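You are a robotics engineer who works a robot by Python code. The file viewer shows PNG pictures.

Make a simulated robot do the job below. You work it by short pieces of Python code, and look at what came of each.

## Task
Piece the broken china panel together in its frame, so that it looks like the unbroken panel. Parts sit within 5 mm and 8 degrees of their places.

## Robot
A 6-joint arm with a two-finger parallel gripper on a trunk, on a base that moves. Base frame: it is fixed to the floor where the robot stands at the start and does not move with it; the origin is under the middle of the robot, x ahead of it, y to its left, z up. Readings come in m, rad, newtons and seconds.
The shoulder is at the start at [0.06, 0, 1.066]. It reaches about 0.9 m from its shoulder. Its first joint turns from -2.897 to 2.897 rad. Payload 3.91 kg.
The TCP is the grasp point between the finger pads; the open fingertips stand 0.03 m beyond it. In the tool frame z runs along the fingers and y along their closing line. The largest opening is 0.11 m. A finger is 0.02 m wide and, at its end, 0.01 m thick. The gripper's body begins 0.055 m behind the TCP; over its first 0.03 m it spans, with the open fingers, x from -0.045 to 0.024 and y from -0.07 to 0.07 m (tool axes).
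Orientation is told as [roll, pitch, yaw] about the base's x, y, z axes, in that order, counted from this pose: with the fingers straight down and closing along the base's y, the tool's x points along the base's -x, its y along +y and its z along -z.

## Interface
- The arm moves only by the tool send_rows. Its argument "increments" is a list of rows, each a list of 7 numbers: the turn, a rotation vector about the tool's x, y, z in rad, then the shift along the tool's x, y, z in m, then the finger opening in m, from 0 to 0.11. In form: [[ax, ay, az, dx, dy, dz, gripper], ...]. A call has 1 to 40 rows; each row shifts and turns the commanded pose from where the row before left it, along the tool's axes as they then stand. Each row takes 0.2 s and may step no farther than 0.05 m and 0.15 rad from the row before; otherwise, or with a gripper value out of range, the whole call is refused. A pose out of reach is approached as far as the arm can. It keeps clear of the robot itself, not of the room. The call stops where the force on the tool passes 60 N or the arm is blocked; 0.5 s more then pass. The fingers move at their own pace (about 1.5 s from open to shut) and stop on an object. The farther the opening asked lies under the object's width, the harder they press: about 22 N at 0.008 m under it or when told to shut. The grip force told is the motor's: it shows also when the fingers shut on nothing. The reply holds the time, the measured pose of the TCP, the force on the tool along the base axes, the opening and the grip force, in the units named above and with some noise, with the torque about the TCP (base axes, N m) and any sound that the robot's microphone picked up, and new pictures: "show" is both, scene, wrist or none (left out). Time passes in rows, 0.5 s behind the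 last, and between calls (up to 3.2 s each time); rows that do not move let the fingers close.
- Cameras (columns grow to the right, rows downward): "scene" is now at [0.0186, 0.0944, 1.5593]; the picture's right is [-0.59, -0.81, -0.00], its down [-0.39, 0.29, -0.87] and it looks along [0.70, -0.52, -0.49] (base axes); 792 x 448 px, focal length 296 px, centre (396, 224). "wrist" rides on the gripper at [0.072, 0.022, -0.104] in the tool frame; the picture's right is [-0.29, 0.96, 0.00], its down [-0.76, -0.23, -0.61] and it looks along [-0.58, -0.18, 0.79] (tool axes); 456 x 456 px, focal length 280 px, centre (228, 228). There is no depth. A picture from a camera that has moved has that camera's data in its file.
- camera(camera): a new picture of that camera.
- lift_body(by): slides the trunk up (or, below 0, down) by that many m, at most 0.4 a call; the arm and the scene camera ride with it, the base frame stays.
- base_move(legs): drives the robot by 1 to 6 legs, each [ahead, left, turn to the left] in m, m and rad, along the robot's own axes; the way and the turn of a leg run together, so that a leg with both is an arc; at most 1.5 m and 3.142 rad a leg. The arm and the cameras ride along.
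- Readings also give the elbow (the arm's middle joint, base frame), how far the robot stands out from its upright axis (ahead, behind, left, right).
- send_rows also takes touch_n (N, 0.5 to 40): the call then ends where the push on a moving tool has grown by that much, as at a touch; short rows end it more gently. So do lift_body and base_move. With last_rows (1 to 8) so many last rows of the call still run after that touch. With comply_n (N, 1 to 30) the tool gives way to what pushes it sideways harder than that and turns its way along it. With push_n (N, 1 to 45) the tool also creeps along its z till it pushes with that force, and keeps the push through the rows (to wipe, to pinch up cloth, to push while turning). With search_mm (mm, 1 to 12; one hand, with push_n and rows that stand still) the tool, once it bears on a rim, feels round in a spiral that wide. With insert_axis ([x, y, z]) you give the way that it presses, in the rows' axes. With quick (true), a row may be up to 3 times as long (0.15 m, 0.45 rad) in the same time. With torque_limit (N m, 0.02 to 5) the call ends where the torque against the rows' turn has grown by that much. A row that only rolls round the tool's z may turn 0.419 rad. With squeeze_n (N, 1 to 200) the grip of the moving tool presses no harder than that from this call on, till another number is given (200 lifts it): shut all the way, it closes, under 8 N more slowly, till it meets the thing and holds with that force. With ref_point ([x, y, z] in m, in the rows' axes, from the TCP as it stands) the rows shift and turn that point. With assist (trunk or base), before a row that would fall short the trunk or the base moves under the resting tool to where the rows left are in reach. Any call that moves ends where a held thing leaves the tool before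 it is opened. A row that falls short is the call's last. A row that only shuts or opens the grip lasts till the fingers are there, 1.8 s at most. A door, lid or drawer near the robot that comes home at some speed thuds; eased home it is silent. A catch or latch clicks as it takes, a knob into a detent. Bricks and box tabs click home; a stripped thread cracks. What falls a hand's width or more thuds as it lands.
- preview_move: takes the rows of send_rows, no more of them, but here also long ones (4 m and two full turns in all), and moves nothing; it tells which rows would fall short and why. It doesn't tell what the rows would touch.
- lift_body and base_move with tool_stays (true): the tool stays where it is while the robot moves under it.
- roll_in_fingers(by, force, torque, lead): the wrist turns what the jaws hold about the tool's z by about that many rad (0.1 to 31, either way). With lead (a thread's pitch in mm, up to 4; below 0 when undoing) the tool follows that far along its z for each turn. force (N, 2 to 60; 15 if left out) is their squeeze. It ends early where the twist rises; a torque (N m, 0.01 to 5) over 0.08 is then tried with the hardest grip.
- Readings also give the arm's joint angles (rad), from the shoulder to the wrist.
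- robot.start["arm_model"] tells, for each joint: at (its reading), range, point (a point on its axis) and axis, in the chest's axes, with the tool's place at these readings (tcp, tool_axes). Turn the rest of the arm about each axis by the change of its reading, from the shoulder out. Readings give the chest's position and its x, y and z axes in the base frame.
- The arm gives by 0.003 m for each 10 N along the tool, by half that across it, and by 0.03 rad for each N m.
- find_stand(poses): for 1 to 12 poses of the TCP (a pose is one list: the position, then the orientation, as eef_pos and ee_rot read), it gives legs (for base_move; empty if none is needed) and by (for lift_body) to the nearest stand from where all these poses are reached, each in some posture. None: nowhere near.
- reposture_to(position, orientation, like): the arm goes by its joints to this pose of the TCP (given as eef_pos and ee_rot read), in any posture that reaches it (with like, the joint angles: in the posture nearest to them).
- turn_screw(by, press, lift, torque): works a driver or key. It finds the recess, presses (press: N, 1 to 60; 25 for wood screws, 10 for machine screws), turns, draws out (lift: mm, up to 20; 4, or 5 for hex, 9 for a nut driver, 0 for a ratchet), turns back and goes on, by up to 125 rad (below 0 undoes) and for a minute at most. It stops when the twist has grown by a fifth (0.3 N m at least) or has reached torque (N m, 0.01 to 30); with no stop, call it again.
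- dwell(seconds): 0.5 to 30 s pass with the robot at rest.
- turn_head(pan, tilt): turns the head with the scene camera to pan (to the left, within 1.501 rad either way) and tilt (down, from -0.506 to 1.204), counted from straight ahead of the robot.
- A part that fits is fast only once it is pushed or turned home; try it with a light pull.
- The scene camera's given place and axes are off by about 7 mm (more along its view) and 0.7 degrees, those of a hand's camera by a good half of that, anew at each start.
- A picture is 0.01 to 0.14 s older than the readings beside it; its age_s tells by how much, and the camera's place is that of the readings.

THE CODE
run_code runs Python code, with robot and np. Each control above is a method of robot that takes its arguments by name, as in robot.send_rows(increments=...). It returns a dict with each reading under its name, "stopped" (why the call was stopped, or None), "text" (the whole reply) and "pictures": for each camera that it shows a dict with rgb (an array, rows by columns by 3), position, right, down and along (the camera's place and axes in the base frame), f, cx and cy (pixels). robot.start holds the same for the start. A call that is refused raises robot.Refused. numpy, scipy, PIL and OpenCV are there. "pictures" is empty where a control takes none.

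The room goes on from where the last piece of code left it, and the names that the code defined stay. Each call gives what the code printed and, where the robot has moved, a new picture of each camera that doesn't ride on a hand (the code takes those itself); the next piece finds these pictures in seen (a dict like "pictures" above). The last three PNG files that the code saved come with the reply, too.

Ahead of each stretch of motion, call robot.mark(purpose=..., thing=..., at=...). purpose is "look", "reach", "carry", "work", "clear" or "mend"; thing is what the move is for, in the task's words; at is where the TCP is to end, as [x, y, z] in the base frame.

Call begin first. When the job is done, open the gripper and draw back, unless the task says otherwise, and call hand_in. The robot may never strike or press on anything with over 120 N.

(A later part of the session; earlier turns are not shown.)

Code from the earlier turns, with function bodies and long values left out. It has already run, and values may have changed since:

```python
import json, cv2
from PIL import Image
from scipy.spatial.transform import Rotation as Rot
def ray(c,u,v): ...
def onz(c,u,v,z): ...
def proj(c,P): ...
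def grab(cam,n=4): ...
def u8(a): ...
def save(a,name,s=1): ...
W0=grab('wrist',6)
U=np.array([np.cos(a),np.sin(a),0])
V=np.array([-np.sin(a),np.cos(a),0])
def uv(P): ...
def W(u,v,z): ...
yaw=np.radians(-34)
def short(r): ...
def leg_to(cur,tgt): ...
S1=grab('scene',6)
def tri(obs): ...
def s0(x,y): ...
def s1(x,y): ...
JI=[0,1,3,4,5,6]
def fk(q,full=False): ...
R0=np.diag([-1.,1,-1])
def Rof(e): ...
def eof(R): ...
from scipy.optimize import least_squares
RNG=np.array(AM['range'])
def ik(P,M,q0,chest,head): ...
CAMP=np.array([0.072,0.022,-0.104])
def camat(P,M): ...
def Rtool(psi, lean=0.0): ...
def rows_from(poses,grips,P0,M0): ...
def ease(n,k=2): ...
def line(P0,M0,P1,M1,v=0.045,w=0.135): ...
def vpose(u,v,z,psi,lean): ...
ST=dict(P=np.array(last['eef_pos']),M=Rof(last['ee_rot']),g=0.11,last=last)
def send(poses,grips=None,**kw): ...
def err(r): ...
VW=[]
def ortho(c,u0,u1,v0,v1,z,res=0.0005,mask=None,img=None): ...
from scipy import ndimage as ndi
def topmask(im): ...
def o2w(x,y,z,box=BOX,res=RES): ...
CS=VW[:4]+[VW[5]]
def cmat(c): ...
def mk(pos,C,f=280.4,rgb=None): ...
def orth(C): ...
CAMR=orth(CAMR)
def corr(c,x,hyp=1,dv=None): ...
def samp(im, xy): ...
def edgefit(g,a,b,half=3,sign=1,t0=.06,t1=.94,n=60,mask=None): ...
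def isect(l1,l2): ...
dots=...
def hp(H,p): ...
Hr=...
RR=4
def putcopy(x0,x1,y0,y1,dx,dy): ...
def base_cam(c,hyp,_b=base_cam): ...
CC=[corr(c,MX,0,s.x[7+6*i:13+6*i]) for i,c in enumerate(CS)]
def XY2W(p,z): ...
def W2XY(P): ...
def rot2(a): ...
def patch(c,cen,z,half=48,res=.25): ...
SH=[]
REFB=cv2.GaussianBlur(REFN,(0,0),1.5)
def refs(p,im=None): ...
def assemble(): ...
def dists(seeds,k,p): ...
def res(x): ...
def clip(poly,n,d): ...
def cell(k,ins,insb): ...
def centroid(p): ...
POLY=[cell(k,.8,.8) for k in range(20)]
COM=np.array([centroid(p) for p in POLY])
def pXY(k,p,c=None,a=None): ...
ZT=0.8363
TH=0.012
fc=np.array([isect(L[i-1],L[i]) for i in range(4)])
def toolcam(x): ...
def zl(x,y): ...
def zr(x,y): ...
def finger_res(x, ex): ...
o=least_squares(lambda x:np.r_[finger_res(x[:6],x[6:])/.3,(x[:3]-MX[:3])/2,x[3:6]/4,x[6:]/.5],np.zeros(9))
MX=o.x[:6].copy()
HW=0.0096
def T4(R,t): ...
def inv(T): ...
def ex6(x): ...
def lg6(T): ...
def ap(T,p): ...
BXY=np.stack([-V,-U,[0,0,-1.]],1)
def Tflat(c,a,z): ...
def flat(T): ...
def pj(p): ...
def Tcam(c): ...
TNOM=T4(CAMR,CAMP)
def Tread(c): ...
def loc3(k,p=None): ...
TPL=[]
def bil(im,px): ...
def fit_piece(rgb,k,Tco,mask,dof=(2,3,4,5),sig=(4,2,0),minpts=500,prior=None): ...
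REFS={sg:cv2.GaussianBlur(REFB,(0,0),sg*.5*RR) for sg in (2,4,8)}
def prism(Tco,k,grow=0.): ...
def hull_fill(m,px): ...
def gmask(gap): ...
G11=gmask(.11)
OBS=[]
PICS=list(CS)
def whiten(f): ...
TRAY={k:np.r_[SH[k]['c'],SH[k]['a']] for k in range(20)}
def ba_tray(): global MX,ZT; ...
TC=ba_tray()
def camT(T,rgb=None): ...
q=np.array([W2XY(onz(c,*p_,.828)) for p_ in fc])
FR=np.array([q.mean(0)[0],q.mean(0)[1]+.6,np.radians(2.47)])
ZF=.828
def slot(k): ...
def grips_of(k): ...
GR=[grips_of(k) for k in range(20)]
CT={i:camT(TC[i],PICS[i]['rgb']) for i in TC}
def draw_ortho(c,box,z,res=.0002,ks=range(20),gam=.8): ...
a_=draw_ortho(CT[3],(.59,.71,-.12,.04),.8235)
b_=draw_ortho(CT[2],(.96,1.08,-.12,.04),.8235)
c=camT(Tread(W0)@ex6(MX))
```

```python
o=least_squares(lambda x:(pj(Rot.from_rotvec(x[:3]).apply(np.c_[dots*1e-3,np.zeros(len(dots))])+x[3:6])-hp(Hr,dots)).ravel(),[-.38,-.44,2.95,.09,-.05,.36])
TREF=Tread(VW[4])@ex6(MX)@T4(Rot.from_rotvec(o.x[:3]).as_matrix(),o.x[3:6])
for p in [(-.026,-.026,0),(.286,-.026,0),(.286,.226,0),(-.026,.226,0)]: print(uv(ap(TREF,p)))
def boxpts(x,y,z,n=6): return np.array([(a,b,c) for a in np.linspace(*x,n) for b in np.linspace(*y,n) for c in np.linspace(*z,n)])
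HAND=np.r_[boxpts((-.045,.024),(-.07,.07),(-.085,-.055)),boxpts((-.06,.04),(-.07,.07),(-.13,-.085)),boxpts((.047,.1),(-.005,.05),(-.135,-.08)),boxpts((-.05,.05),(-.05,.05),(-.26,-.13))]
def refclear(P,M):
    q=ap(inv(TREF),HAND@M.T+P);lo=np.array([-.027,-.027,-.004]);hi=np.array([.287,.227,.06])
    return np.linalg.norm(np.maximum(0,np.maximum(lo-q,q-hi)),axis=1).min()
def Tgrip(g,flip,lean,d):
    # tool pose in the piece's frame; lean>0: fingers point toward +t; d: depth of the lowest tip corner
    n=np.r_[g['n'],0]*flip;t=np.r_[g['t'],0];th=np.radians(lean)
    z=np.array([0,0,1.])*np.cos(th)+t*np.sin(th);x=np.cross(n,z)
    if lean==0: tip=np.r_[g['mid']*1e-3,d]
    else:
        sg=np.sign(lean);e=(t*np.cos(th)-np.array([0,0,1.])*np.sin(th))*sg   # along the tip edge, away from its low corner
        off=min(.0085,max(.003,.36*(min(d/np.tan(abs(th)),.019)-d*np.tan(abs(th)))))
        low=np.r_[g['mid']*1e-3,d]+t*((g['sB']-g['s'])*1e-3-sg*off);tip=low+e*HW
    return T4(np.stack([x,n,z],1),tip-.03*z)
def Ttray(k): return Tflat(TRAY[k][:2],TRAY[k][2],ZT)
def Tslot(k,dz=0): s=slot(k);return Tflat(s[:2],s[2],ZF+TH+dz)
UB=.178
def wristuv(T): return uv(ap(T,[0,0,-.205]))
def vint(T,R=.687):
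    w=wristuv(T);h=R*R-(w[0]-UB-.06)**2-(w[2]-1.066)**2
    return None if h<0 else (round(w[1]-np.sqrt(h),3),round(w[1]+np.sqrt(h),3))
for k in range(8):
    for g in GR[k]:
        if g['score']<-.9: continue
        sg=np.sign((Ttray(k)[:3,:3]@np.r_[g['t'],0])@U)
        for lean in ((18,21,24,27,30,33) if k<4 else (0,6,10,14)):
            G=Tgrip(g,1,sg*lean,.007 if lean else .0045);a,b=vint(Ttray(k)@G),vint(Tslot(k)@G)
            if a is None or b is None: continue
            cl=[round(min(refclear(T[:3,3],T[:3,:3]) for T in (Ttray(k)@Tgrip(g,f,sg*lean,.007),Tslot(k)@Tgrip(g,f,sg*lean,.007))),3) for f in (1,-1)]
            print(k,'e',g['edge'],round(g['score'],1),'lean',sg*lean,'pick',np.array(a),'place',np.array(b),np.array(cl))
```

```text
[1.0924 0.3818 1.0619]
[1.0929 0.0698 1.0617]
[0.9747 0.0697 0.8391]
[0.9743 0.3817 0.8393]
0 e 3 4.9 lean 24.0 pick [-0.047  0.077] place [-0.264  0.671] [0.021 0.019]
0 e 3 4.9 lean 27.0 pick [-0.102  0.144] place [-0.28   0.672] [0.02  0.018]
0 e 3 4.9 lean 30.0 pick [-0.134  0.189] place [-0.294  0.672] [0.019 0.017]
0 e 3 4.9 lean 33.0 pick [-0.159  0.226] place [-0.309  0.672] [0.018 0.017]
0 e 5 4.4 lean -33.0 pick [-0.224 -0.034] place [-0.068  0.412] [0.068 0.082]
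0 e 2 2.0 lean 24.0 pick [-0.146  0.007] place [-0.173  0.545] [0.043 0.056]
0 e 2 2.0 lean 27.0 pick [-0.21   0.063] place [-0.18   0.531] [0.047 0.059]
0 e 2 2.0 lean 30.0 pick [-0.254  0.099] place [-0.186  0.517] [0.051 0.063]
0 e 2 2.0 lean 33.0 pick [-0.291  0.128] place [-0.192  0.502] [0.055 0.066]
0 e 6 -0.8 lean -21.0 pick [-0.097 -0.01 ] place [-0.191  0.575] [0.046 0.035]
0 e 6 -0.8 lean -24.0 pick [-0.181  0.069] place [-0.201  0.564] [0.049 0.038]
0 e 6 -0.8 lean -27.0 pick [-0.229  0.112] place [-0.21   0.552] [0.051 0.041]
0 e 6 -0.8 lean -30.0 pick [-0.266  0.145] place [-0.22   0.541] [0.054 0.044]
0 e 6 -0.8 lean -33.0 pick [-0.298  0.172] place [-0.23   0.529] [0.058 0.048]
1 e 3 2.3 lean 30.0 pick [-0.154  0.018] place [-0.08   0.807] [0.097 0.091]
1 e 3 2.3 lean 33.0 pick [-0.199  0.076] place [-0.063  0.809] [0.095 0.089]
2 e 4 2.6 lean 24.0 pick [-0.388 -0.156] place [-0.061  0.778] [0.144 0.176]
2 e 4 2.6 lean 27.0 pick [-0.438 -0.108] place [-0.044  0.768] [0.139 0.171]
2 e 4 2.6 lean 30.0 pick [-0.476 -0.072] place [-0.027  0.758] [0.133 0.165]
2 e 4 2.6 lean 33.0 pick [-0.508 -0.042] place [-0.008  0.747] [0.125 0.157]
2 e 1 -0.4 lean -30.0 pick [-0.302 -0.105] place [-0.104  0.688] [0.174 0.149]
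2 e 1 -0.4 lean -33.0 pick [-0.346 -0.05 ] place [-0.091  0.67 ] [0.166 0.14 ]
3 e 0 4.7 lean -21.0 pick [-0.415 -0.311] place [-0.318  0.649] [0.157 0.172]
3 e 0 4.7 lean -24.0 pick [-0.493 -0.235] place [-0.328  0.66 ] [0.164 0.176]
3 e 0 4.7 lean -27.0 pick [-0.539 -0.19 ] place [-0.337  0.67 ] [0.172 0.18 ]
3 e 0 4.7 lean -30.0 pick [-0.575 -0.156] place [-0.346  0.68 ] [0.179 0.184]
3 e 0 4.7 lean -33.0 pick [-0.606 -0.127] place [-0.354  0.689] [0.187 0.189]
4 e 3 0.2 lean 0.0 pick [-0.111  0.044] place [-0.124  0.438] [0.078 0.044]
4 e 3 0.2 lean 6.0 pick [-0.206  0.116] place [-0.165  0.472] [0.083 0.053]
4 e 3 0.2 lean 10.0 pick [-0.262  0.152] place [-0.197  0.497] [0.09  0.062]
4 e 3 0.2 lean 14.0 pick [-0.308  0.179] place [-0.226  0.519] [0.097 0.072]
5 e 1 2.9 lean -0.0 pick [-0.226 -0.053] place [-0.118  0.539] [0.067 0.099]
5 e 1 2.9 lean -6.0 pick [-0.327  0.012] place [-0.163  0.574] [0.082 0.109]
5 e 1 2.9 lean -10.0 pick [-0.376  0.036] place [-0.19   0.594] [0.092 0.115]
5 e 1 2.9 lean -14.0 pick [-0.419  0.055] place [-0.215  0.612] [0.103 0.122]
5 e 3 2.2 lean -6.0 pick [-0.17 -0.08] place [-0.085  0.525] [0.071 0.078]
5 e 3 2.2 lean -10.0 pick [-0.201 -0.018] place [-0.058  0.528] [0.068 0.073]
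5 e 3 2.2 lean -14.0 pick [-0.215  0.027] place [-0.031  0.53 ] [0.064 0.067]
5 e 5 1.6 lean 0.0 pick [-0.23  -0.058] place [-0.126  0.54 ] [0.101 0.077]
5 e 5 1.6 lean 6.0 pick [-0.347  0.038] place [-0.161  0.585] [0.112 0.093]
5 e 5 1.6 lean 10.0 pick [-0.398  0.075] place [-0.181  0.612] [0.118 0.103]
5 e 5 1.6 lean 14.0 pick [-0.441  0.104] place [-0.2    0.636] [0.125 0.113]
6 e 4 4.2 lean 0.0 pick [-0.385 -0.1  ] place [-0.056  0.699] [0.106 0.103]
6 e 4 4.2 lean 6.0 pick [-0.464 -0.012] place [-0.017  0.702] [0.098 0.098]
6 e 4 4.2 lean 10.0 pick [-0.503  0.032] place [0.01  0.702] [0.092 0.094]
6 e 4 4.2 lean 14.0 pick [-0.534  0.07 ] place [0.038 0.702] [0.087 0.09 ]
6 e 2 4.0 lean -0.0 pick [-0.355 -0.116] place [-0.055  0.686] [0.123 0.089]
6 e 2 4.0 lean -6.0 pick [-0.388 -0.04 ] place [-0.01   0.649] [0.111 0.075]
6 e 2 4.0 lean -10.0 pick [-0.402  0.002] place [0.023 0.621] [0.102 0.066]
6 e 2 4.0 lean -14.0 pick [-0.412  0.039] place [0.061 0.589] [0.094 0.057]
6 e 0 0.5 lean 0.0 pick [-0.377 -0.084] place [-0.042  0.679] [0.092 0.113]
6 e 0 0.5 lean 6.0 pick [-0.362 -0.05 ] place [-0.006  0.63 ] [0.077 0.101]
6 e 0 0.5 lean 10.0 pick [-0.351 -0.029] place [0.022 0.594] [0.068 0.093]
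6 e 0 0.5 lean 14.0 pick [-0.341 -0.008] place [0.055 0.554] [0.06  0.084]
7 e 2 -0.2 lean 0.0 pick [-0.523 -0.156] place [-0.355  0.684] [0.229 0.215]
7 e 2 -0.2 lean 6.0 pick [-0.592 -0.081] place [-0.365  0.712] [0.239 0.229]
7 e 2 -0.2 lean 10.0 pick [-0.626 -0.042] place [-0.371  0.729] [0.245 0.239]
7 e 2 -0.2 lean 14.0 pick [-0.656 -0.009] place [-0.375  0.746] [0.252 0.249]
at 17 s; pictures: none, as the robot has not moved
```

```python
TTC=lambda: TNOM@ex6(MX)      # camera in the tool frame
def Ttool_read(r):
    p,m=fk(r['joint angles']);CA=orth(np.array(r['chest axes']).T)
    return T4(orth(.3*Rof(r['ee_rot'])+.7*CA@m),.45*np.array(r['eef_pos'])+.55*(CA@p+r['chest position']))
def setT(T): ST['P']=T[:3,3].copy();ST['M']=orth(T[:3,:3])
def curT(): return T4(ST['M'],ST['P'])
def chest_of(r):
    CA=np.array(r['chest axes']);return np.array(r['chest position']),np.arctan2(CA[0,1],CA[0,0])
def base_to(u,v):
    r=ST['last'];ch,hd=chest_of(r);T=W(u,v,0);leg=leg_to([ch[0],ch[1],hd],[T[0],T[1],hd])
    r=robot.base_move(legs=[leg]);ST['last']=r;setT(Ttool_read(r));ch,hd=chest_of(r);print('base',r['stopped'],uv(ch),hd,r['finger_gap']);return r
def up(T,dz):
    T=T.copy();T[2,3]+=dz;return T
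def tipof(T): return ap(T,[0,0,.03])
def split(M):   # M = Rz(psi) @ tilt
    x=M@R0.T;r=Rot.from_matrix(x).as_quat();psi=2*np.arctan2(r[2],r[3]);return psi,Rot.from_matrix(Rot.from_euler('z',-psi).as_matrix()@x).as_rotvec()
def arc(Ta,Tb,ztop,wind=0,v=.044,w=.14,rise=.03,fall=.03):
    # one flowing path: up, across while turning, down
    pa,pb=tipof(Ta),tipof(Tb);(ya,ta),(yb,tb)=split(Ta[:3,:3]),split(Tb[:3,:3]);dy=(yb-ya+np.pi)%(2*np.pi)-np.pi+wind*2*np.pi
    N=400;s=np.linspace(0,1,N);ua=max(0,ztop-pa[2]);ub=max(0,ztop-pb[2]);L=max(np.linalg.norm((pb-pa)[:2]),abs(dy)*.3,np.linalg.norm(tb-ta)*.3,1e-3)
    tot=L+.7*(min(ua,rise)+min(ub,fall));f0=.7*min(ua,rise)/tot;f1=1-.7*min(ub,fall)/tot
    h=ndi.gaussian_filter1d(np.clip((s-f0)/(f1-f0),0,1),6,mode='nearest');h=(h-h[0])/(h[-1]-h[0])
    sm=lambda x:np.sin(np.clip(x,0,1)*np.pi/2)
    if pa[2]>=ztop: z=np.maximum(ztop,pb[2])+(pa[2]-np.maximum(ztop,pb[2]))*(1-h)**1.3-ub*(1-sm((1-s)/min(.5,2.2*(1-f1)+1e-6)))
    else: z=ztop-ua*(1-sm(s/min(.5,2.2*f0+1e-6)))-ub*(1-sm((1-s)/min(.5,2.2*(1-f1)+1e-6)))+max(0,pb[2]-ztop)*h
    def pose(t):
        hh=np.interp(t,s,h);M=Rot.from_euler('z',ya+dy*hh).as_matrix()@Rot.from_rotvec(ta+(tb-ta)*hh).as_matrix()@R0
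        p=pa+(pb-pa)*hh;p[2]=np.interp(t,s,z);return p-M@[0,0,.03],M
    ps=[pose(t) for t in s];cost=np.r_[0,np.cumsum([max(np.linalg.norm(b[0]-a[0])/v,Rot.from_matrix(a[1].T@b[1]).magnitude()/w,abs(b[0][2]-a[0][2])/(.016 if min(a[0][2],b[0][2])<ztop+.035 else v))+1e-9 for a,b in zip(ps,ps[1:])])]
    n=2
    while np.diff(np.r_[0,ease(n,1)]).max()*cost[-1]>1: n+=1
    return [pose(np.interp(e*cost[-1],cost,s)) for e in ease(n,1)]
def check(poses,verbose=True):
    ch,hd=chest_of(ST['last']);q=np.array(ST['last']['joint angles']);Q=[];E=0;cl=9;wz=0
    for P,M in poses:
        q,e,pts=ik(P,M,q,ch,hd);Q.append(q);E=max(E,e);cl=min(cl,refclear(P,M));wz=max(wz,pts[4][2] if uv(pts[4])[0]>.78 else 0)
    Q=np.array(Q)
    if verbose: print('rows',len(poses),'ikerr %.4f'%E,'j4min %.2f'%Q[:,3].min(),'j6 %.2f..%.2f'%(Q[:,5].min(),Q[:,5].max()),'j7 %.2f..%.2f'%(Q[:,6].min(),Q[:,6].max()),'refclear %.3f'%cl,'wristz %.2f'%wz)
    return E<3e-4 and cl>.012 and wz<1.26 and len(poses)<=40
def psi_of(T): return (np.degrees(split(T[:3,:3])[0]-yaw)+180)%360-180
def gget(k,e): return next(g for g in GR[k] if g['edge']==e)
for k,e,lean in ((7,2,0),(3,0,-24),(2,4,24),(1,3,30),(0,3,25),(0,2,26),(5,1,-3),(5,5,3),(4,3,0),(11,2,0),(6,4,5),(6,2,-6)):
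    print(k,e,[(f,round(psi_of(Ttray(k)@Tgrip(gget(k,e),f,lean,.005))),round(psi_of(Tslot(k)@Tgrip(gget(k,e),f,lean,.005)))) for f in (1,-1)])
```

```text
7 2 [(1, -7, -22), (-1, 173, 158)]
3 0 [(1, -176, 178), (-1, 4, -2)]
2 4 [(1, 5, -159), (-1, -175, 21)]
1 3 [(1, -35, -121), (-1, 145, 59)]
0 3 [(1, -36, 43), (-1, 144, -137)]
0 2 [(1, 23, 102), (-1, -157, -78)]
5 1 [(1, -131, -168), (-1, 49, 12)]
5 5 [(1, 26, -12), (-1, -154, 168)]
4 3 [(1, 38, 12), (-1, -142, -168)]
11 2 [(1, -38, -116), (-1, 142, 64)]
6 4 [(1, -10, -120), (-1, 170, 60)]
6 2 [(1, 119, 10), (-1, -61, -170)]
at 17 s; pictures: none, as the robot has not moved
```

```python
RNGfull=RNG.copy()
def ikat(T,vb,ub=UB):
    global RNG
    ch=W(ub,vb,1.066);w=wristuv(T);j1=-np.arctan2(w[1]-vb,w[0]-ub-.06);RNG=RNGfull.copy();RNG[6]=[-9,9]
    q,e,_=ik(T[:3,3],T[:3,:3],[j1,1.,0,.8,0,1.3,-(np.radians(psi_of(T))+j1)],ch,yaw);RNG=RNGfull;q[6]=(q[6]+np.pi)%(2*np.pi)-np.pi
    return q.round(2),round(e,4)
g=gget(2,4)
for f in (1,-1):
  for lean in (24,27):
    G=Tgrip(g,f,lean,.008)
    for vb in (-.33,-.27,-.2,-.16,-.12): print('pick',f,lean,vb,*ikat(Ttray(2)@G,vb))
    for vb in (-.055,0,.09): print('  place',f,lean,vb,*ikat(Tslot(2)@G,vb))
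```

```text
pick 1 24 -0.33 [-0.08  1.43  0.    0.35 -0.    0.94  0.01] 0.0
pick 1 24 -0.27 [ 0.    1.42  0.    0.38  0.04  0.93 -0.1 ] 0.0
pick 1 24 -0.2 [ 0.11  1.44  0.    0.34  0.09  0.96 -0.23] 0.0
pick 1 24 -0.16 [ 0.16  1.47  0.    0.27  0.12  1.   -0.29] 0.0
pick 1 24 -0.12 [ 0.22  1.52  0.    0.16  0.14  1.06 -0.35] 0.0
  place 1 24 -0.055 [-0.65  1.45  0.    0.3   0.12  1.8  -2.86] 0.0
  place 1 24 0 [-0.58  1.31  0.    0.6   0.09  1.65 -2.94] 0.0
  place 1 24 0.09 [-0.46  1.17  0.    0.89  0.04  1.5  -3.06] 0.0
pick 1 27 -0.33 [-0.09  1.39  0.    0.45 -0.    0.83  0.01] 0.0
pick 1 27 -0.27 [ 0.    1.38  0.    0.48  0.05  0.82 -0.11] 0.0
pick 1 27 -0.2 [ 0.11  1.4   0.    0.44  0.12  0.84 -0.25] 0.0
pick 1 27 -0.16 [ 0.17  1.42  0.    0.38  0.15  0.88 -0.32] 0.0
pick 1 27 -0.12 [ 0.23  1.47  0.    0.3   0.17  0.94 -0.38] 0.0
  place 1 27 -0.055 [-0.64  1.53  0.    0.15  0.13  1.92 -2.85] 0.0
  place 1 27 0 [-0.58  1.36  0.    0.51  0.1   1.73 -2.94] 0.0
  place 1 27 0.09 [-0.46  1.21  0.    0.83  0.04  1.58 -3.06] 0.0
pick -1 24 -0.33 [-0.08  1.43  0.    0.35 -0.    0.94 -3.14] 0.0
pick -1 24 -0.27 [0.   1.42 0.   0.38 0.04 0.93 3.04] 0.0
pick -1 24 -0.2 [0.11 1.44 0.   0.34 0.09 0.96 2.92] 0.0
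pick -1 24 -0.16 [0.16 1.47 0.   0.27 0.12 1.   2.85] 0.0
pick -1 24 -0.12 [0.22 1.53 0.   0.15 0.14 1.06 2.8 ] 0.0
  place -1 24 -0.055 [-0.65  1.45  0.    0.3   0.12  1.8   0.29] 0.0
  place -1 24 0 [-0.58  1.31  0.    0.6   0.09  1.65  0.2 ] 0.0
  place -1 24 0.09 [-0.46  1.17  0.    0.89  0.04  1.5   0.08] 0.0
pick -1 27 -0.33 [-0.08  1.39  0.    0.45 -0.    0.83 -3.14] 0.0
pick -1 27 -0.27 [0.01 1.38 0.   0.48 0.05 0.82 3.03] 0.0
pick -1 27 -0.2 [0.11 1.4  0.   0.44 0.12 0.84 2.89] 0.0
pick -1 27 -0.16 [0.17 1.42 0.   0.38 0.15 0.88 2.83] 0.0
pick -1 27 -0.12 [0.23 1.47 0.   0.29 0.17 0.94 2.76] 0.0
  place -1 27 -0.055 [-0.65  1.53  0.    0.15  0.13  1.92  0.3 ] 0.0
  place -1 27 0 [-0.58  1.36  0.    0.51  0.1   1.73  0.21] 0.0
  place -1 27 0.09 [-0.46  1.21  0.    0.83  0.04  1.58  0.08] 0.0
at 17 s; pictures: none, as the robot has not moved
```

```python
def snap(n=5):
    c=grab('wrist',n);c['r']=ST['last'];return c
def ramp(g0,g1,n,i0=0,i1=None):
    i1=min(n-1,i0+6) if i1 is None else i1
    return [g0 if i<i0 else g1 for i in range(n)]
JOB={}
def setjob(k,e,f,lean,d,open_=.014):
    g=gget(k,e);JOB.clear();JOB.update(k=k,g=g,f=f,lean=lean,d=d,G=Tgrip(g,f,lean,d),open=round(g['w']*1e-3+open_,4))
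setjob(7,2,1,0,.0045)
Th=up(Ttray(7)@JOB['G'],.026)
robot.mark(purpose='reach',thing='piece of the china panel (bottom right corner)',at=Th[:3,3].tolist())
r=base_to(UB,-.27)
ps=arc(curT(),Th,ZT+.06)
if check(ps) and not r['stopped']:
    r=send(ps,[JOB['open']]*len(ps));print(short(r),err(r))
    c=snap();save(c['rgb'],'a.png',2)
```

```text
base None [ 0.1779 -0.2667  1.0647] -0.5919965912966705 0.1099
rows 12 ikerr 0.0000 j4min 0.47 j6 1.33..1.44 j7 0.02..0.20 refclear 0.243 wristz 1.25
{'stopped': None, 'time': 22.8, 'eef_pos': [0.5571, -0.7847, 0.8869], 'ee_rot': [0.004, -0.003, -0.72], 'ft_force': [-0.1, 0.4, -0.4], 'finger_gap': 0.0678, 'grip_force': 0.0, 'joint angles': [0.108, 1.3, 0.0, 0.478, 0.003, 1.36, 0.021], 'robot x, y, heading': [-0.0024, -0.3221, -0.594], 'chest position': [-0.0035, -0.3231, 1.0655]} (array([ 0.81, -0.02, -0.09]), array([ 1. , -4.9,  1.1]))
at 23 s; pictures: scene, a.png
```

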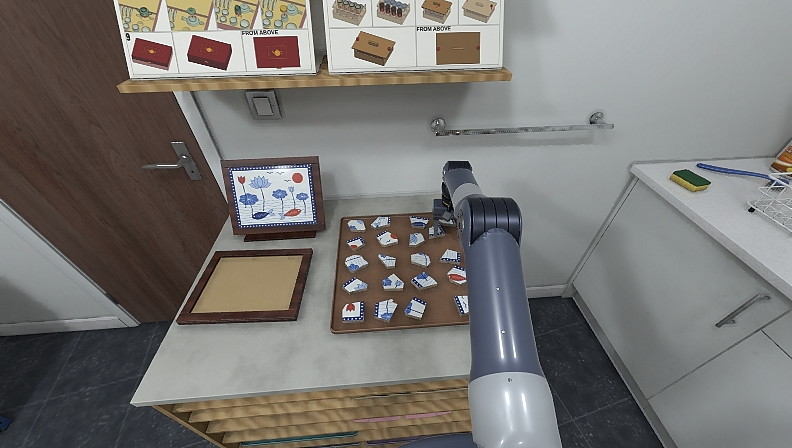

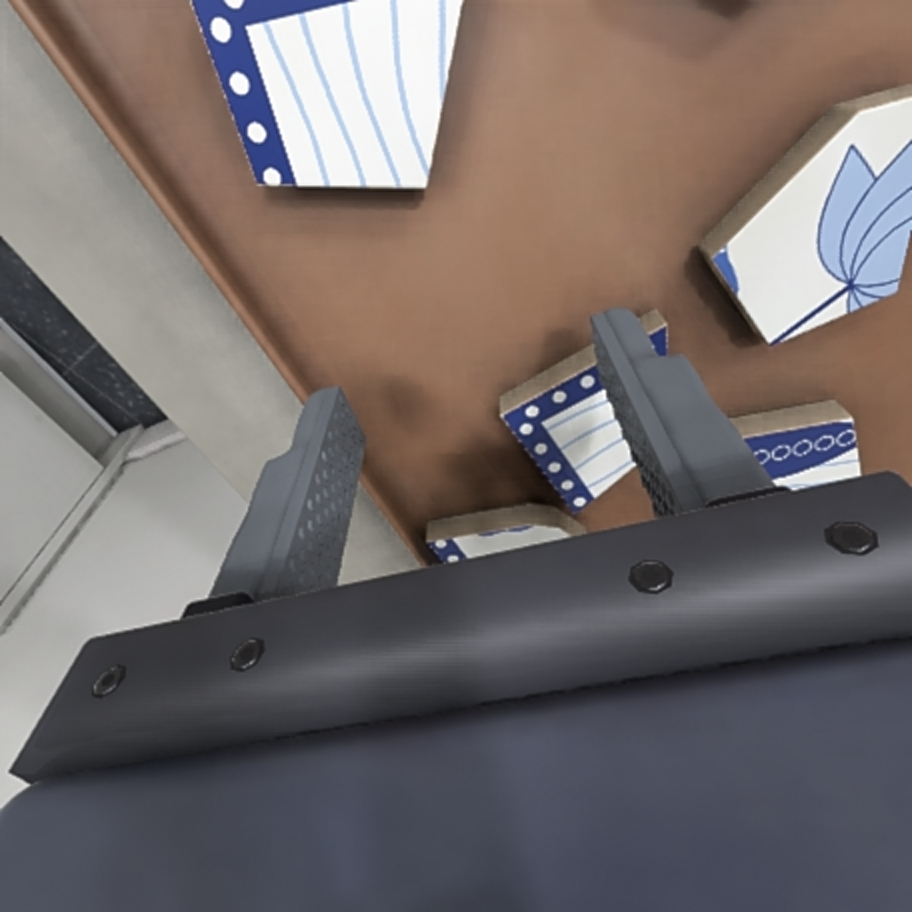

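```python
def overlay(c,Tc,items,name='a.png',s=2,crop=None):
    im=cv2.resize(u8(c['rgb']),None,fx=s,fy=s,interpolation=cv2.INTER_CUBIC)
    for k,Tw,col in items:
        pc=ap(inv(Tc)@Tw,loc3(k))
        if pc[:,2].min()>.02: cv2.polylines(im,[((pj(pc)*s-.5)*16).astype(np.int32)],True,col,1,cv2.LINE_AA,4)
    if crop: im=im[crop[0]*s:crop[1]*s,crop[2]*s:crop[3]*s]
    if name: Image.fromarray(im).save(name)
    return im
Tc=Tread(c)@ex6(MX)
overlay(c,Tc,[(k,Ttray(k),(0,255,0)) for k in range(20)])
S2=grab('scene',4);print({k:v for k,v in S2.items() if k!='rgb'})
for nm,p_ in dict(corner=(131,402),tulip=(351,308),fr_nl=(176,324),fr_nr=(297,321)).items(): print(nm,uv(onz(S2,*p_,.8355 if nm=='tulip' else .82)))
for nm,p_ in dict(corner=s1(245,1107),tulip=s1(989,762),fr_nl=s1(338,826),fr_nr=s1(787,811)).items(): print(nm,uv(onz(S1,*p_,.8355 if nm=='tulip' else .82)))
```

```text
{'position': array([ 0.1035, -0.2183,  1.5394]), 'right': array([-0.6231, -0.7821,  0.0004]), 'down': array([-0.5165,  0.4112, -0.7511]), 'along': array([ 0.5873, -0.4682, -0.6602]), 'f': 296.0, 'cx': 396.0, 'cy': 224.0, 'age_s': 0.037, 'sd': array([0., 0., 0.])}
corner [0.482  0.4357 0.82  ]
tulip [ 0.6705 -0.0372  0.8355]
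fr_nl [0.6684 0.4267 0.82  ]
fr_nr [0.6519 0.1076 0.82  ]
corner [0.48  0.435 0.82 ]
tulip [ 0.6738 -0.0416  0.8355]
fr_nl [0.6672 0.4196 0.82  ]
fr_nr [0.6547 0.1054 0.82  ]
at 23 s; pictures: a.png
```

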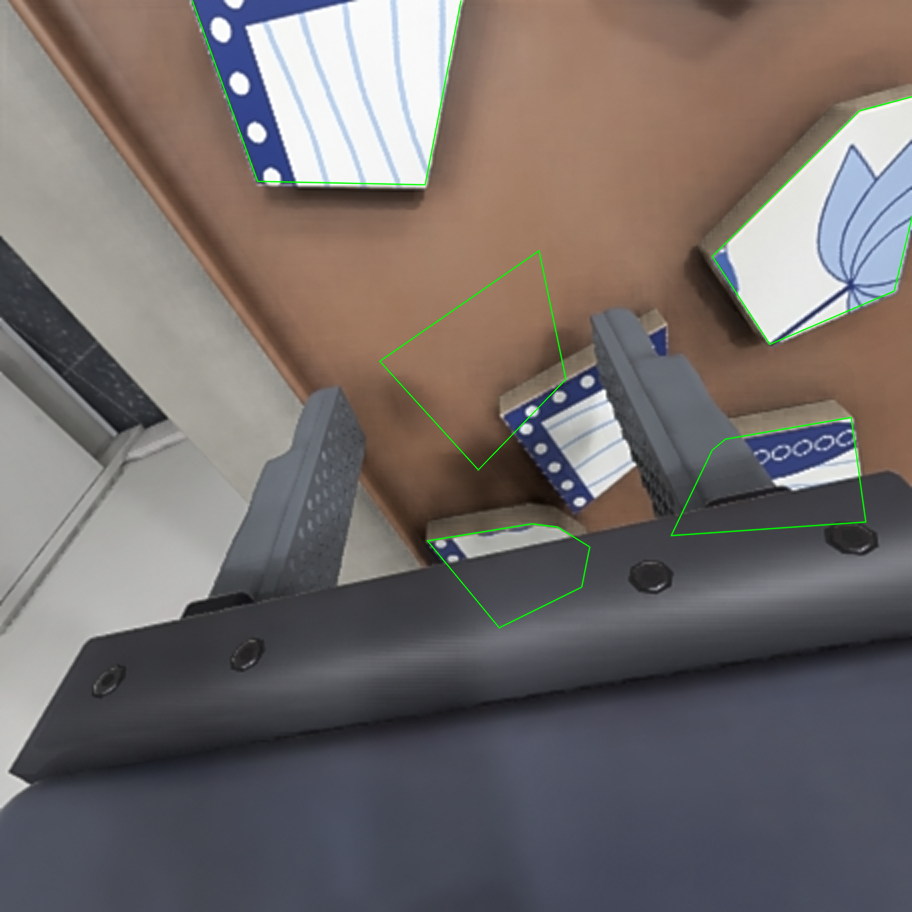

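```python
print(r['text'])
print(np.array([uv(p+M@[0,0,.03]) for p,M in ps]))
cc=camT(Tc,c['rgb'])
cs=np.array([W2XY(onz(cc,x/2,y/2,ZT)) for x,y in [(501,416),(667,326),(579,511)]]);print(cs,pXY(7,POLY[7],TRAY[7][:2],TRAY[7][2]))
a_=draw_ortho(S1,(.58,1.08,-.44,.06),ZT,.0007);b_=draw_ortho(S2,(.58,1.08,-.44,.06),ZT,.0007)
save(np.hstack([a_,b_]),'a.png');save(S2['rgb'][150:290,390:530],'b.png',6)
```

```text
time: 22.8
eef_pos: [0.5571, -0.7847, 0.8869]
ee_rot: [0.004, -0.003, -0.72]
ft_force: [-0.1, 0.4, -0.4]
ft_torque: [0.01, 0.03, -0.02]
finger_gap: 0.0678
grip_force: 0.0
joint angles: [0.108, 1.3, 0.0, 0.478, 0.003, 1.36, 0.021]
elbow: [0.3045, -0.577, 1.1915]
joints allow a turn about the tool's z of: [2.967, -2.967]
trunk travel left (down, up): [-0.506, 0.084]
robot x, y, heading: [-0.0024, -0.3221, -0.594]
stands out: [0.77, 0.296, 0.296, 0.296]
chest position: [-0.0035, -0.3231, 1.0655]
chest axes: [[0.8298, -0.5581, -0.0015], [0.5581, 0.8298, -0.0003], [0.0014, -0.0006, 1.0]]
head pan, tilt: [-0.08, 0.719]
[[ 0.7804 -0.0485  1.0188]
 [ 0.7942 -0.0821  1.0006]
 [ 0.8081 -0.1159  0.983 ]
 [ 0.8221 -0.1499  0.9661]
 [ 0.8362 -0.1843  0.9499]
 [ 0.8505 -0.2191  0.9346]
 [ 0.8649 -0.2542  0.9205]
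 [ 0.8796 -0.2898  0.9079]
 [ 0.8938 -0.3244  0.8963]
 [ 0.8993 -0.3378  0.8816]
 [ 0.9    -0.3394  0.8668]
 [ 0.9    -0.3395  0.857 ]]
[[ 339.1534 -928.1844]
 [ 282.5713 -918.78  ]
 [ 327.9782 -980.5931]] [[ 354.8841 -946.2779]
 [ 365.8114 -893.8379]
 [ 310.0333 -882.2151]
 [ 315.3597 -923.7053]]
at 23 s; pictures: a.png, b.png
```

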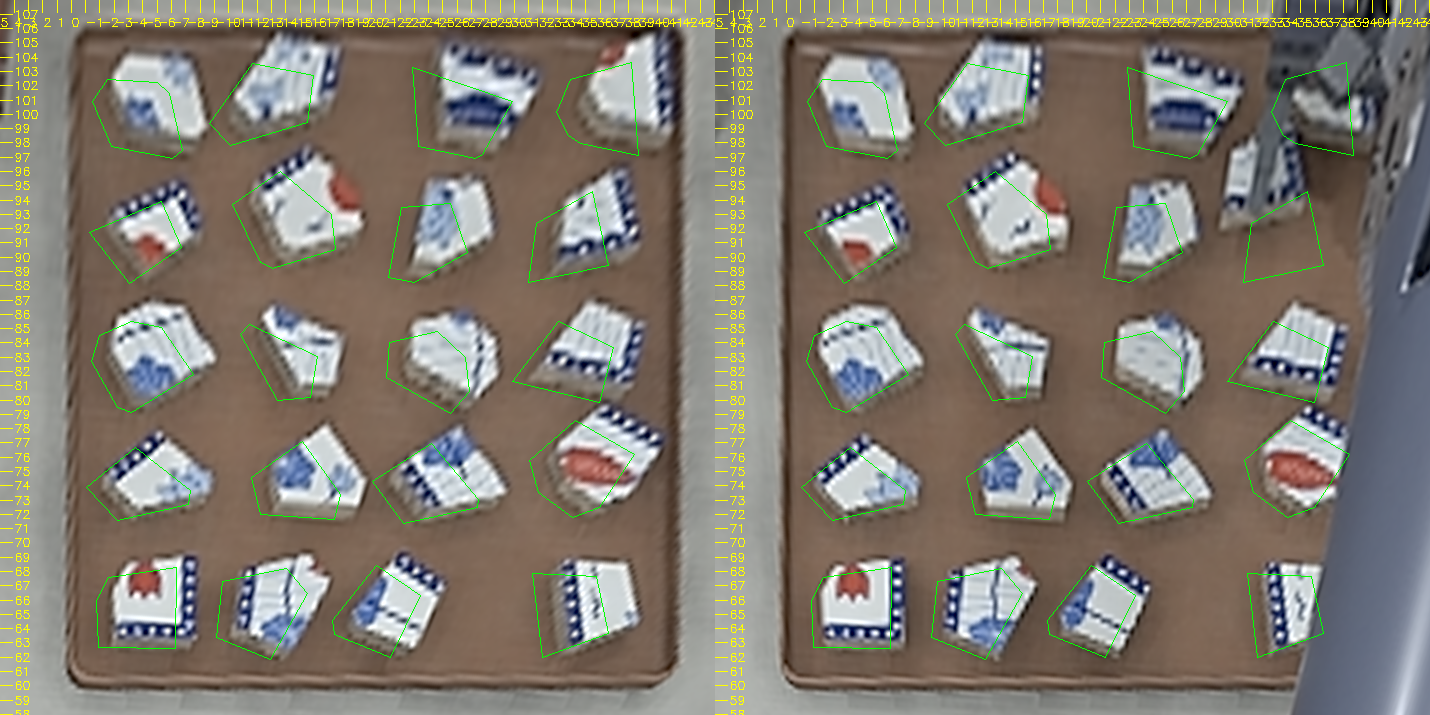

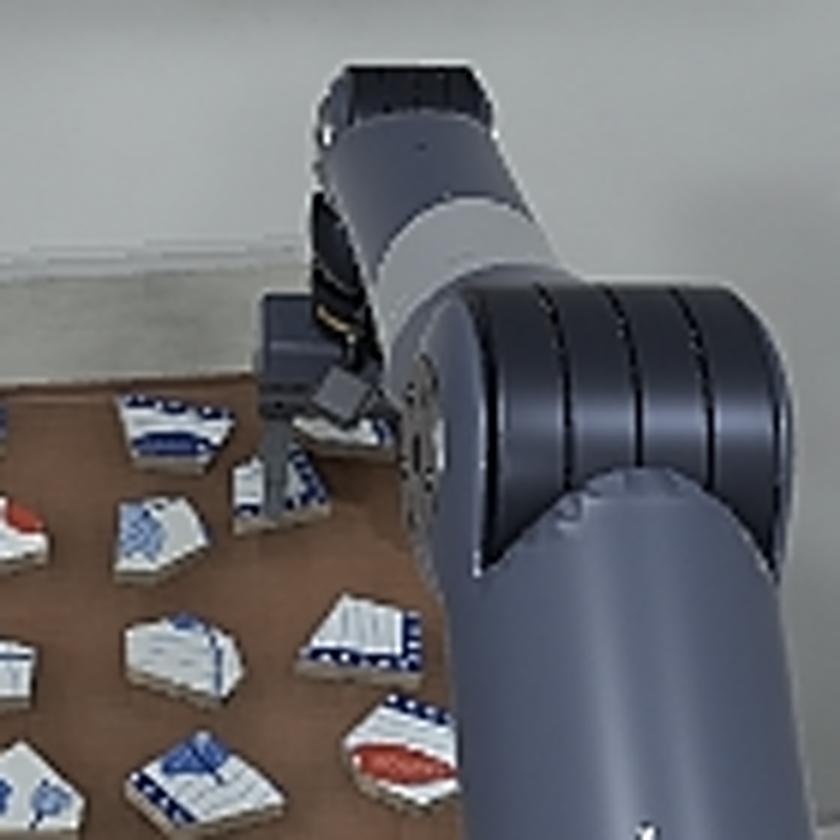

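```python
def polydist(A,B):
    def pd(P,Q):
        m=1e9
        for i in range(len(Q)):
            a,b=Q[i],Q[(i+1)%len(Q)];t=np.clip((P-a)@(b-a)/((b-a)@(b-a)),0,1);m=min(m,np.linalg.norm(P-a-t[:,None]*(b-a),axis=1).min())
        return m
    if cv2.intersectConvexConvex(np.float32(A),np.float32(B))[0]>1e-3: return -1.
    return min(pd(A,B),pd(B,A))
def fingerprints(T,gap,zcut=None):
    out=[]
    for sy in (1,-1):
        p=ap(T,[(sx*.01,sy*(gap/2+t),z) for sx in (1,-1) for t in (0,.0105) for z in (.03,.02)])
        out.append(cv2.convexHull(np.float32(W2XY(p)))[:,0].astype(float))
    return out
ONTRAY=set(range(20));PLACED={}
def traypoly(k): return pXY(k,POLY[k],TRAY[k][:2],TRAY[k][2])
def room(k,T,gap):
    out=[]
    for F in fingerprints(T,gap):
        d=min([(round(polydist(F,traypoly(j)),1),j) for j in ONTRAY if j!=k] or [(99,-1)]);rim=min(394-F[:,0].max(),F[:,0].min()+19,F[:,1].min()+1047,-605-F[:,1].max())
        out.append((float(d[0]),d[1],'rim',round(float(rim),1)))
    return out
def fit_full(c,k,Tco,mask,wide=False,minpts=900):
    f=fit_piece(c['rgb'],k,Tco,mask,dof=(2,3,4),sig=(8,4,2) if wide else (4,2),minpts=minpts)
    if f is None: return None
    f0=fit_piece(c['rgb'],k,f['T'],mask,dof=(2,3,4),sig=(0,),minpts=minpts)
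    if f0 is None: return None
    f=fit_piece(c['rgb'],k,f0['T'],mask,dof=range(6),sig=(0,),minpts=minpts) if f0['frac']>.5 else None
    if f is None or np.abs(lg6(inv(f0['T'])@f['T'])[3:]).max()>4: f=f0
    return f
def locate_tray(c,target,verbose=True,keep=True):
    T0=Tread(c)@ex6(MX);mask=gmask(c['r']['finger_gap']);obs=[]
    for k in sorted(ONTRAY):
        Tco=inv(T0)@Ttray(k)
        if Tco[2,3]<.05: continue
        f=fit_full(c,k,Tco,mask,wide=(k==target),minpts=900 if k==target else 1500)
        if f is None: continue
        if verbose: print('  piece',k,'frac %.2f rms %.3f'%(f['frac'],f['rms']),lg6(inv(Tco)@f['T']).round(1))
        if f['rms']<.075: obs.append(f)
    Ls=[whiten(f) for f in obs]
    def res(x):
        Tc=T0@ex6(x[:6]);e=[x[:6]/[.8,.8,.8,.7,.7,.7]]
        for j,(f,L) in enumerate(zip(obs,Ls)):
            k=f['k'];s=x[6+3*j:9+3*j];e.append(s/([8,8,100] if k==target else [.3,.3,4]))
            e.append(L@lg6(inv(f['T'])@inv(Tc)@Tflat(TRAY[k][:2]+s[:2],TRAY[k][2]+s[2]*1e-3,ZT)))
        return np.concatenate(e)
    o=least_squares(res,np.zeros(6+3*len(obs)));Tc=T0@ex6(o.x[:6]);mv=None
    for j,f in enumerate(obs):
        if f['k']==target: mv=o.x[6+3*j:9+3*j];TRAY[target]=TRAY[target]+mv*[1,1,1e-3];c['ft']=f
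    if verbose: print('  cam corr',o.x[:6].round(2),'target moved',None if mv is None else mv.round(2),'cost %.1f'%o.cost)
    if keep:
        PICS.append(c);OBS.extend((len(PICS)-1,('tray',f['k']),f) for f in obs)
    c['Tc']=Tc;c['Tt']=Tc@inv(TTC());return mv
OBS=[o for o in OBS if o[1][1]!=7]
P7=traypoly(7)[[1,2,0]];A=cs-cs.mean(0);B=P7-P7.mean(0);da=np.arctan2(np.cross(B,A).sum(),(A*B).sum())
TRAY[7]=np.r_[cs.mean(0)+rot2(da)@(TRAY[7][:2]-P7.mean(0)),TRAY[7][2]+da];print(TRAY[7],np.degrees(da))
locate_tray(c,7);overlay(c,c['Tc'],[(k,Ttray(k),(0,255,0)) for k in range(20)])
for lean in (-6,-4,0,4,6):
    G=Tgrip(gget(7,2),1,lean,.005);print(lean,wristuv(Ttray(7)@G),ikat(Ttray(7)@G,-.267),room(7,Ttray(7)@G,.066))
```

```text
[ 311.0486 -945.9459   -0.1843] 1.2100522055709222
  piece 6 frac 0.96 rms 0.034 [15.9  8.6 -6.1  0.5 -0.1  0.2]
  piece 7 frac 0.99 rms 0.108 [-15.5 -58.4  20.   21.1  -1.1   3.4]
  piece 11 frac 0.79 rms 0.023 [-48.1 -26.2   4.7   0.5   0.1   0.5]
  cam corr [ 0.06 -0.07  0.11 -0.05 -0.41  0.05] target moved None cost 1.5
-6 [ 0.9539 -0.3151  1.0652] (array([0.07, 1.7 , 0.  , 0.03, 0.01, 1.86, 0.08]), np.float64(0.1654)) [(7.4, 6, 'rim', 100.1), (42.7, 3, 'rim', 37.9)]
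-4 [ 0.9458 -0.3139  1.0656] (array([0.07, 1.65, 0.  , 0.03, 0.01, 1.74, 0.08]), np.float64(0.1024)) [(7.4, 6, 'rim', 100.4), (43.0, 3, 'rim', 37.9)]
0 [ 0.9351 -0.3123  1.0655] (array([0.07, 1.55, 0.  , 0.05, 0.  , 1.55, 0.08]), np.float64(0.0)) [(9.9, 6, 'rim', 95.5), (38.1, 3, 'rim', 37.2)]
4 [ 0.9191 -0.3099  1.0656] (array([ 0.06,  1.42,  0.  ,  0.31, -0.01,  1.34,  0.09]), np.float64(0.0)) [(9.7, 6, 'rim', 95.4), (38.0, 3, 'rim', 37.2)]
6 [ 0.911  -0.3087  1.0652] (array([ 0.06,  1.38,  0.  ,  0.4 , -0.01,  1.26,  0.09]), np.float64(0.0)) [(9.6, 6, 'rim', 95.4), (38.0, 3, 'rim', 37.2)]
at 23 s; pictures: a.png
```

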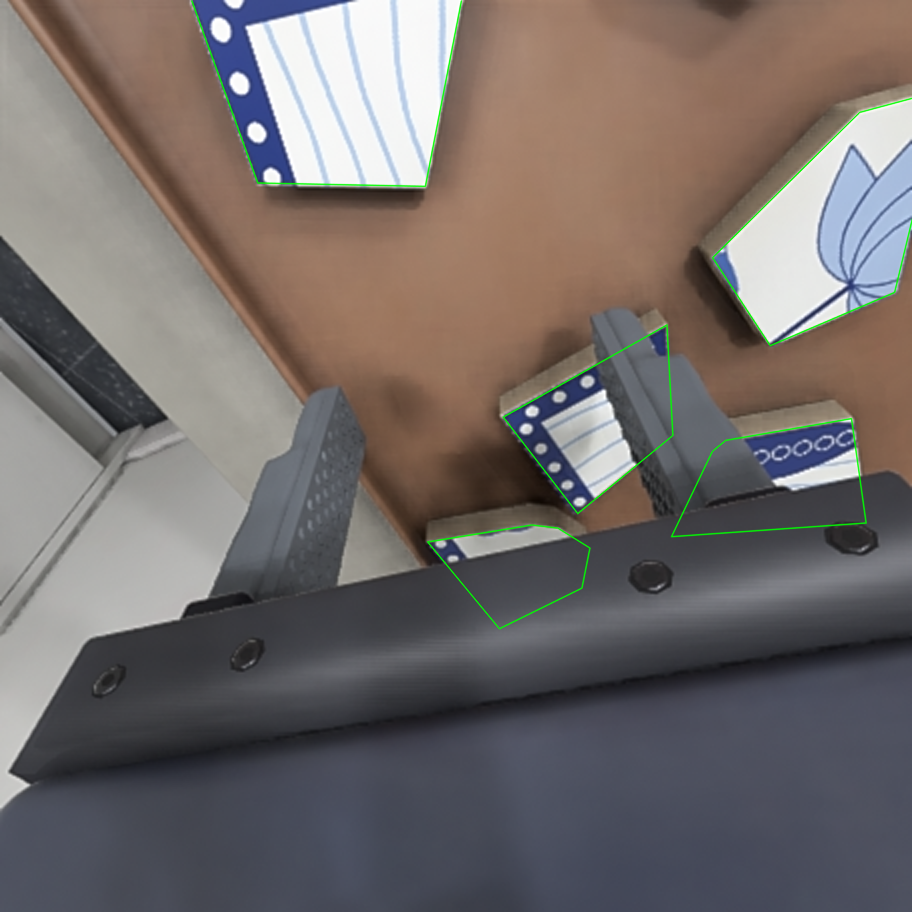

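```python
def locate_tray_(c,target,**kw): return locate_tray(c,target,**kw)
_ff=fit_full
def fit_full(c,k,Tco,mask,wide=False,minpts=900): return _ff(c,k,Tco,mask,False,minpts)
setjob(7,2,1,4,.0052,.013)
Th=up(Ttray(7)@JOB['G'],.018);setT(c['Tt'])
robot.mark(purpose='reach',thing='piece of the china panel (bottom right corner)',at=Th[:3,3].tolist())
ps=line(ST['P'],ST['M'],Th[:3,3],Th[:3,:3],v=.018)
if check(ps):
    r=send(ps,[ST['g']]*len(ps));print(short(r),err(r))
    c=snap();locate_tray(c,7);overlay(c,c['Tc'],[(k,Ttray(k),(0,255,0)) for k in range(20)],s=3,crop=(0,330,0,456))
    print('tool vs wanted',lg6(inv(up(Ttray(7)@JOB['G'],.018))@c['Tt']))
```

```text
rows 4 ikerr 0.0000 j4min 0.31 j6 1.36..1.37 j7 0.03..0.09 refclear 0.319 wristz 1.09
{'stopped': None, 'time': 24.2, 'eef_pos': [0.5992, -0.7789, 0.8794], 'ee_rot': [-0.003, -0.064, -0.743], 'ft_force': [-0.6, -0.2, -0.2], 'finger_gap': 0.0678, 'grip_force': 0.0, 'joint angles': [0.059, 1.401, 0.0, 0.295, -0.009, 1.381, 0.094], 'robot x, y, heading': [-0.0024, -0.3221, -0.594], 'chest position': [-0.0034, -0.323, 1.0655]} (array([0.01, 1.6 , 0.51]), array([ 1.7,  6.3, -1. ]))
  piece 3 frac 0.50 rms 0.021 [ 0.   0.  12.6  1.8 -1.   0. ]
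  piece 6 frac 0.98 rms 0.036 [23.2 14.7 -3.1 -0.   0.6 -0. ]
  piece 7 frac 1.00 rms 0.050 [-6.9  6.7 15.9  1.4  0.8 -0.8]
  cam corr [ 0.26  0.21  0.02  0.72 -0.77  0.38] target moved [ 0.68  0.53 14.04] cost 2.7
tool vs wanted [  1.8057   6.2576 -10.9152   0.7573   2.072    0.7187]
at 24 s; pictures: scene, a.png
```

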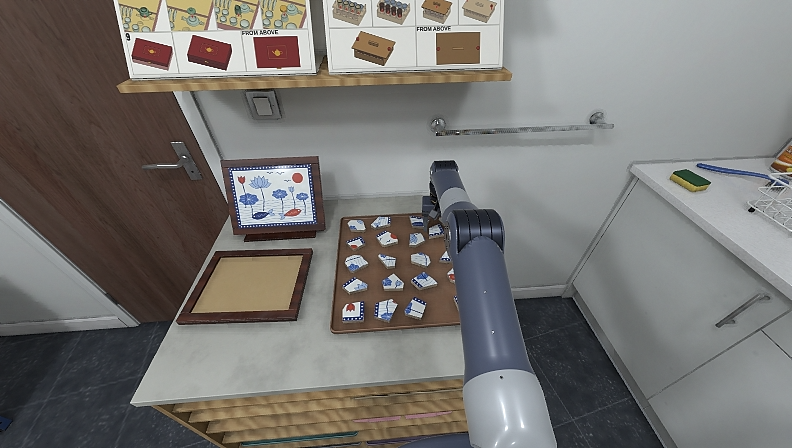

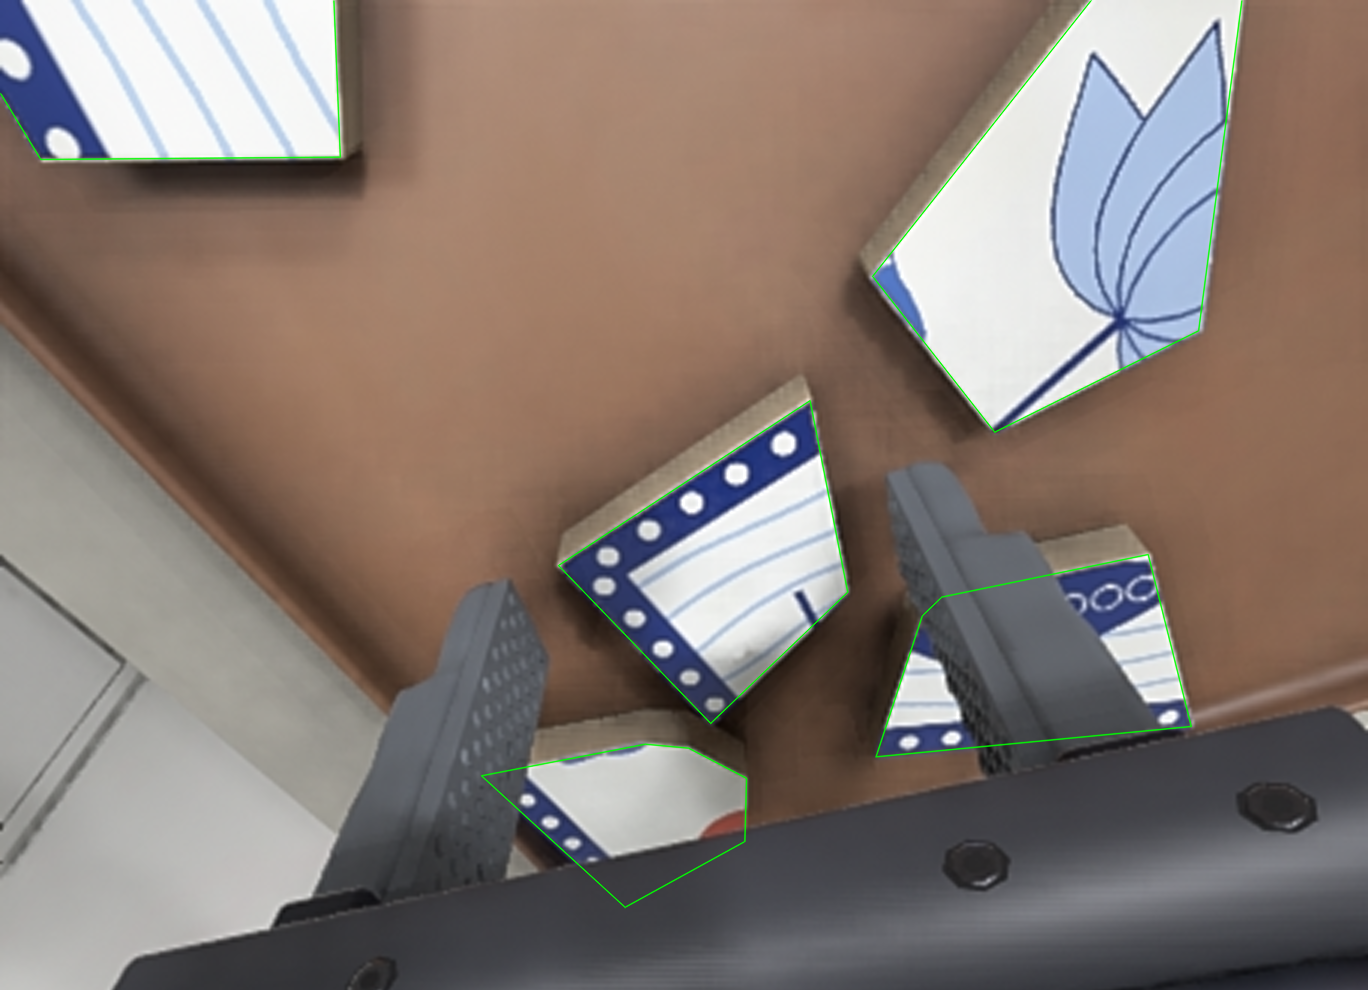

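```python
def fine(Tb,v=.006,w=.03): return line(ST['P'],ST['M'],Tb[:3,3],Tb[:3,:3],v=v,w=w)
JL=[]
def jlog(T0,T1,r0,r1):
    ch,hd=chest_of(r0);q0=np.array(r0['joint angles']);p,m=fk(q0);A=T4(orth(m),p);B=A@inv(T0)@T1
    q1,e,_=ik(B[:3,3],B[:3,:3],q0,np.zeros(3),0);dq=(q1-q0)[JI]*1e3;dm=(np.array(r1['joint angles'])-q0)[JI]*1e3
    JL.append((dq,dm));print('  dq cmd',dq.round(),'miss',(dm-dq).round(1))
Tg=Ttray(7)@JOB['G'];setT(c['Tt']);T0=curT();r0=ST['last']
robot.mark(purpose='reach',thing='piece of the china panel (bottom right corner)',at=Tg[:3,3].tolist())
r=send(fine(Tg),touch_n=6);print(short(r),err(r));jlog(T0,Tg,r0,r)
c=snap();locate_tray(c,7);overlay(c,c['Tc'],[(k,Ttray(k),(0,255,0)) for k in range(20)],s=4,crop=(80,280,110,380))
print('tool vs wanted',lg6(inv(Ttray(7)@JOB['G'])@c['Tt']))
```

```text
{'stopped': None, 'time': 25.3, 'eef_pos': [0.5984, -0.7822, 0.8616], 'ee_rot': [0.006, -0.069, -0.754], 'ft_force': [-0.2, 0.4, 0.2], 'finger_gap': 0.0678, 'grip_force': 0.1, 'joint angles': [0.066, 1.419, 0.0, 0.309, -0.002, 1.342, 0.094], 'robot x, y, heading': [-0.0024, -0.3221, -0.594], 'chest position': [-0.0034, -0.3231, 1.0655]} (array([-0.06, -1.58,  0.71]), array([ 4.9, -3.5,  2.7]))
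  dq cmd [  3.  19.  13.   1. -38.   7.] miss [ 3.5 -1.1  1.1  5.6 -0.5 -7.4]
  piece 6 frac 0.96 rms 0.032 [19.3 11.3 -6.2  0.5  0.2 -0.2]
  piece 7 frac 1.00 rms 0.057 [-15.3   6.7   1.3   0.3  -0.3  -0.9]
  cam corr [ 0.11 -0.01 -0.01 -0.05 -0.54  0.1 ] target moved [ 0.27 -0.4  -0.5 ] cost 1.0
tool vs wanted [-4.414   0.1101 -2.1852 -0.0403 -1.7769 -1.4519]
at 25 s; pictures: scene, a.png
```

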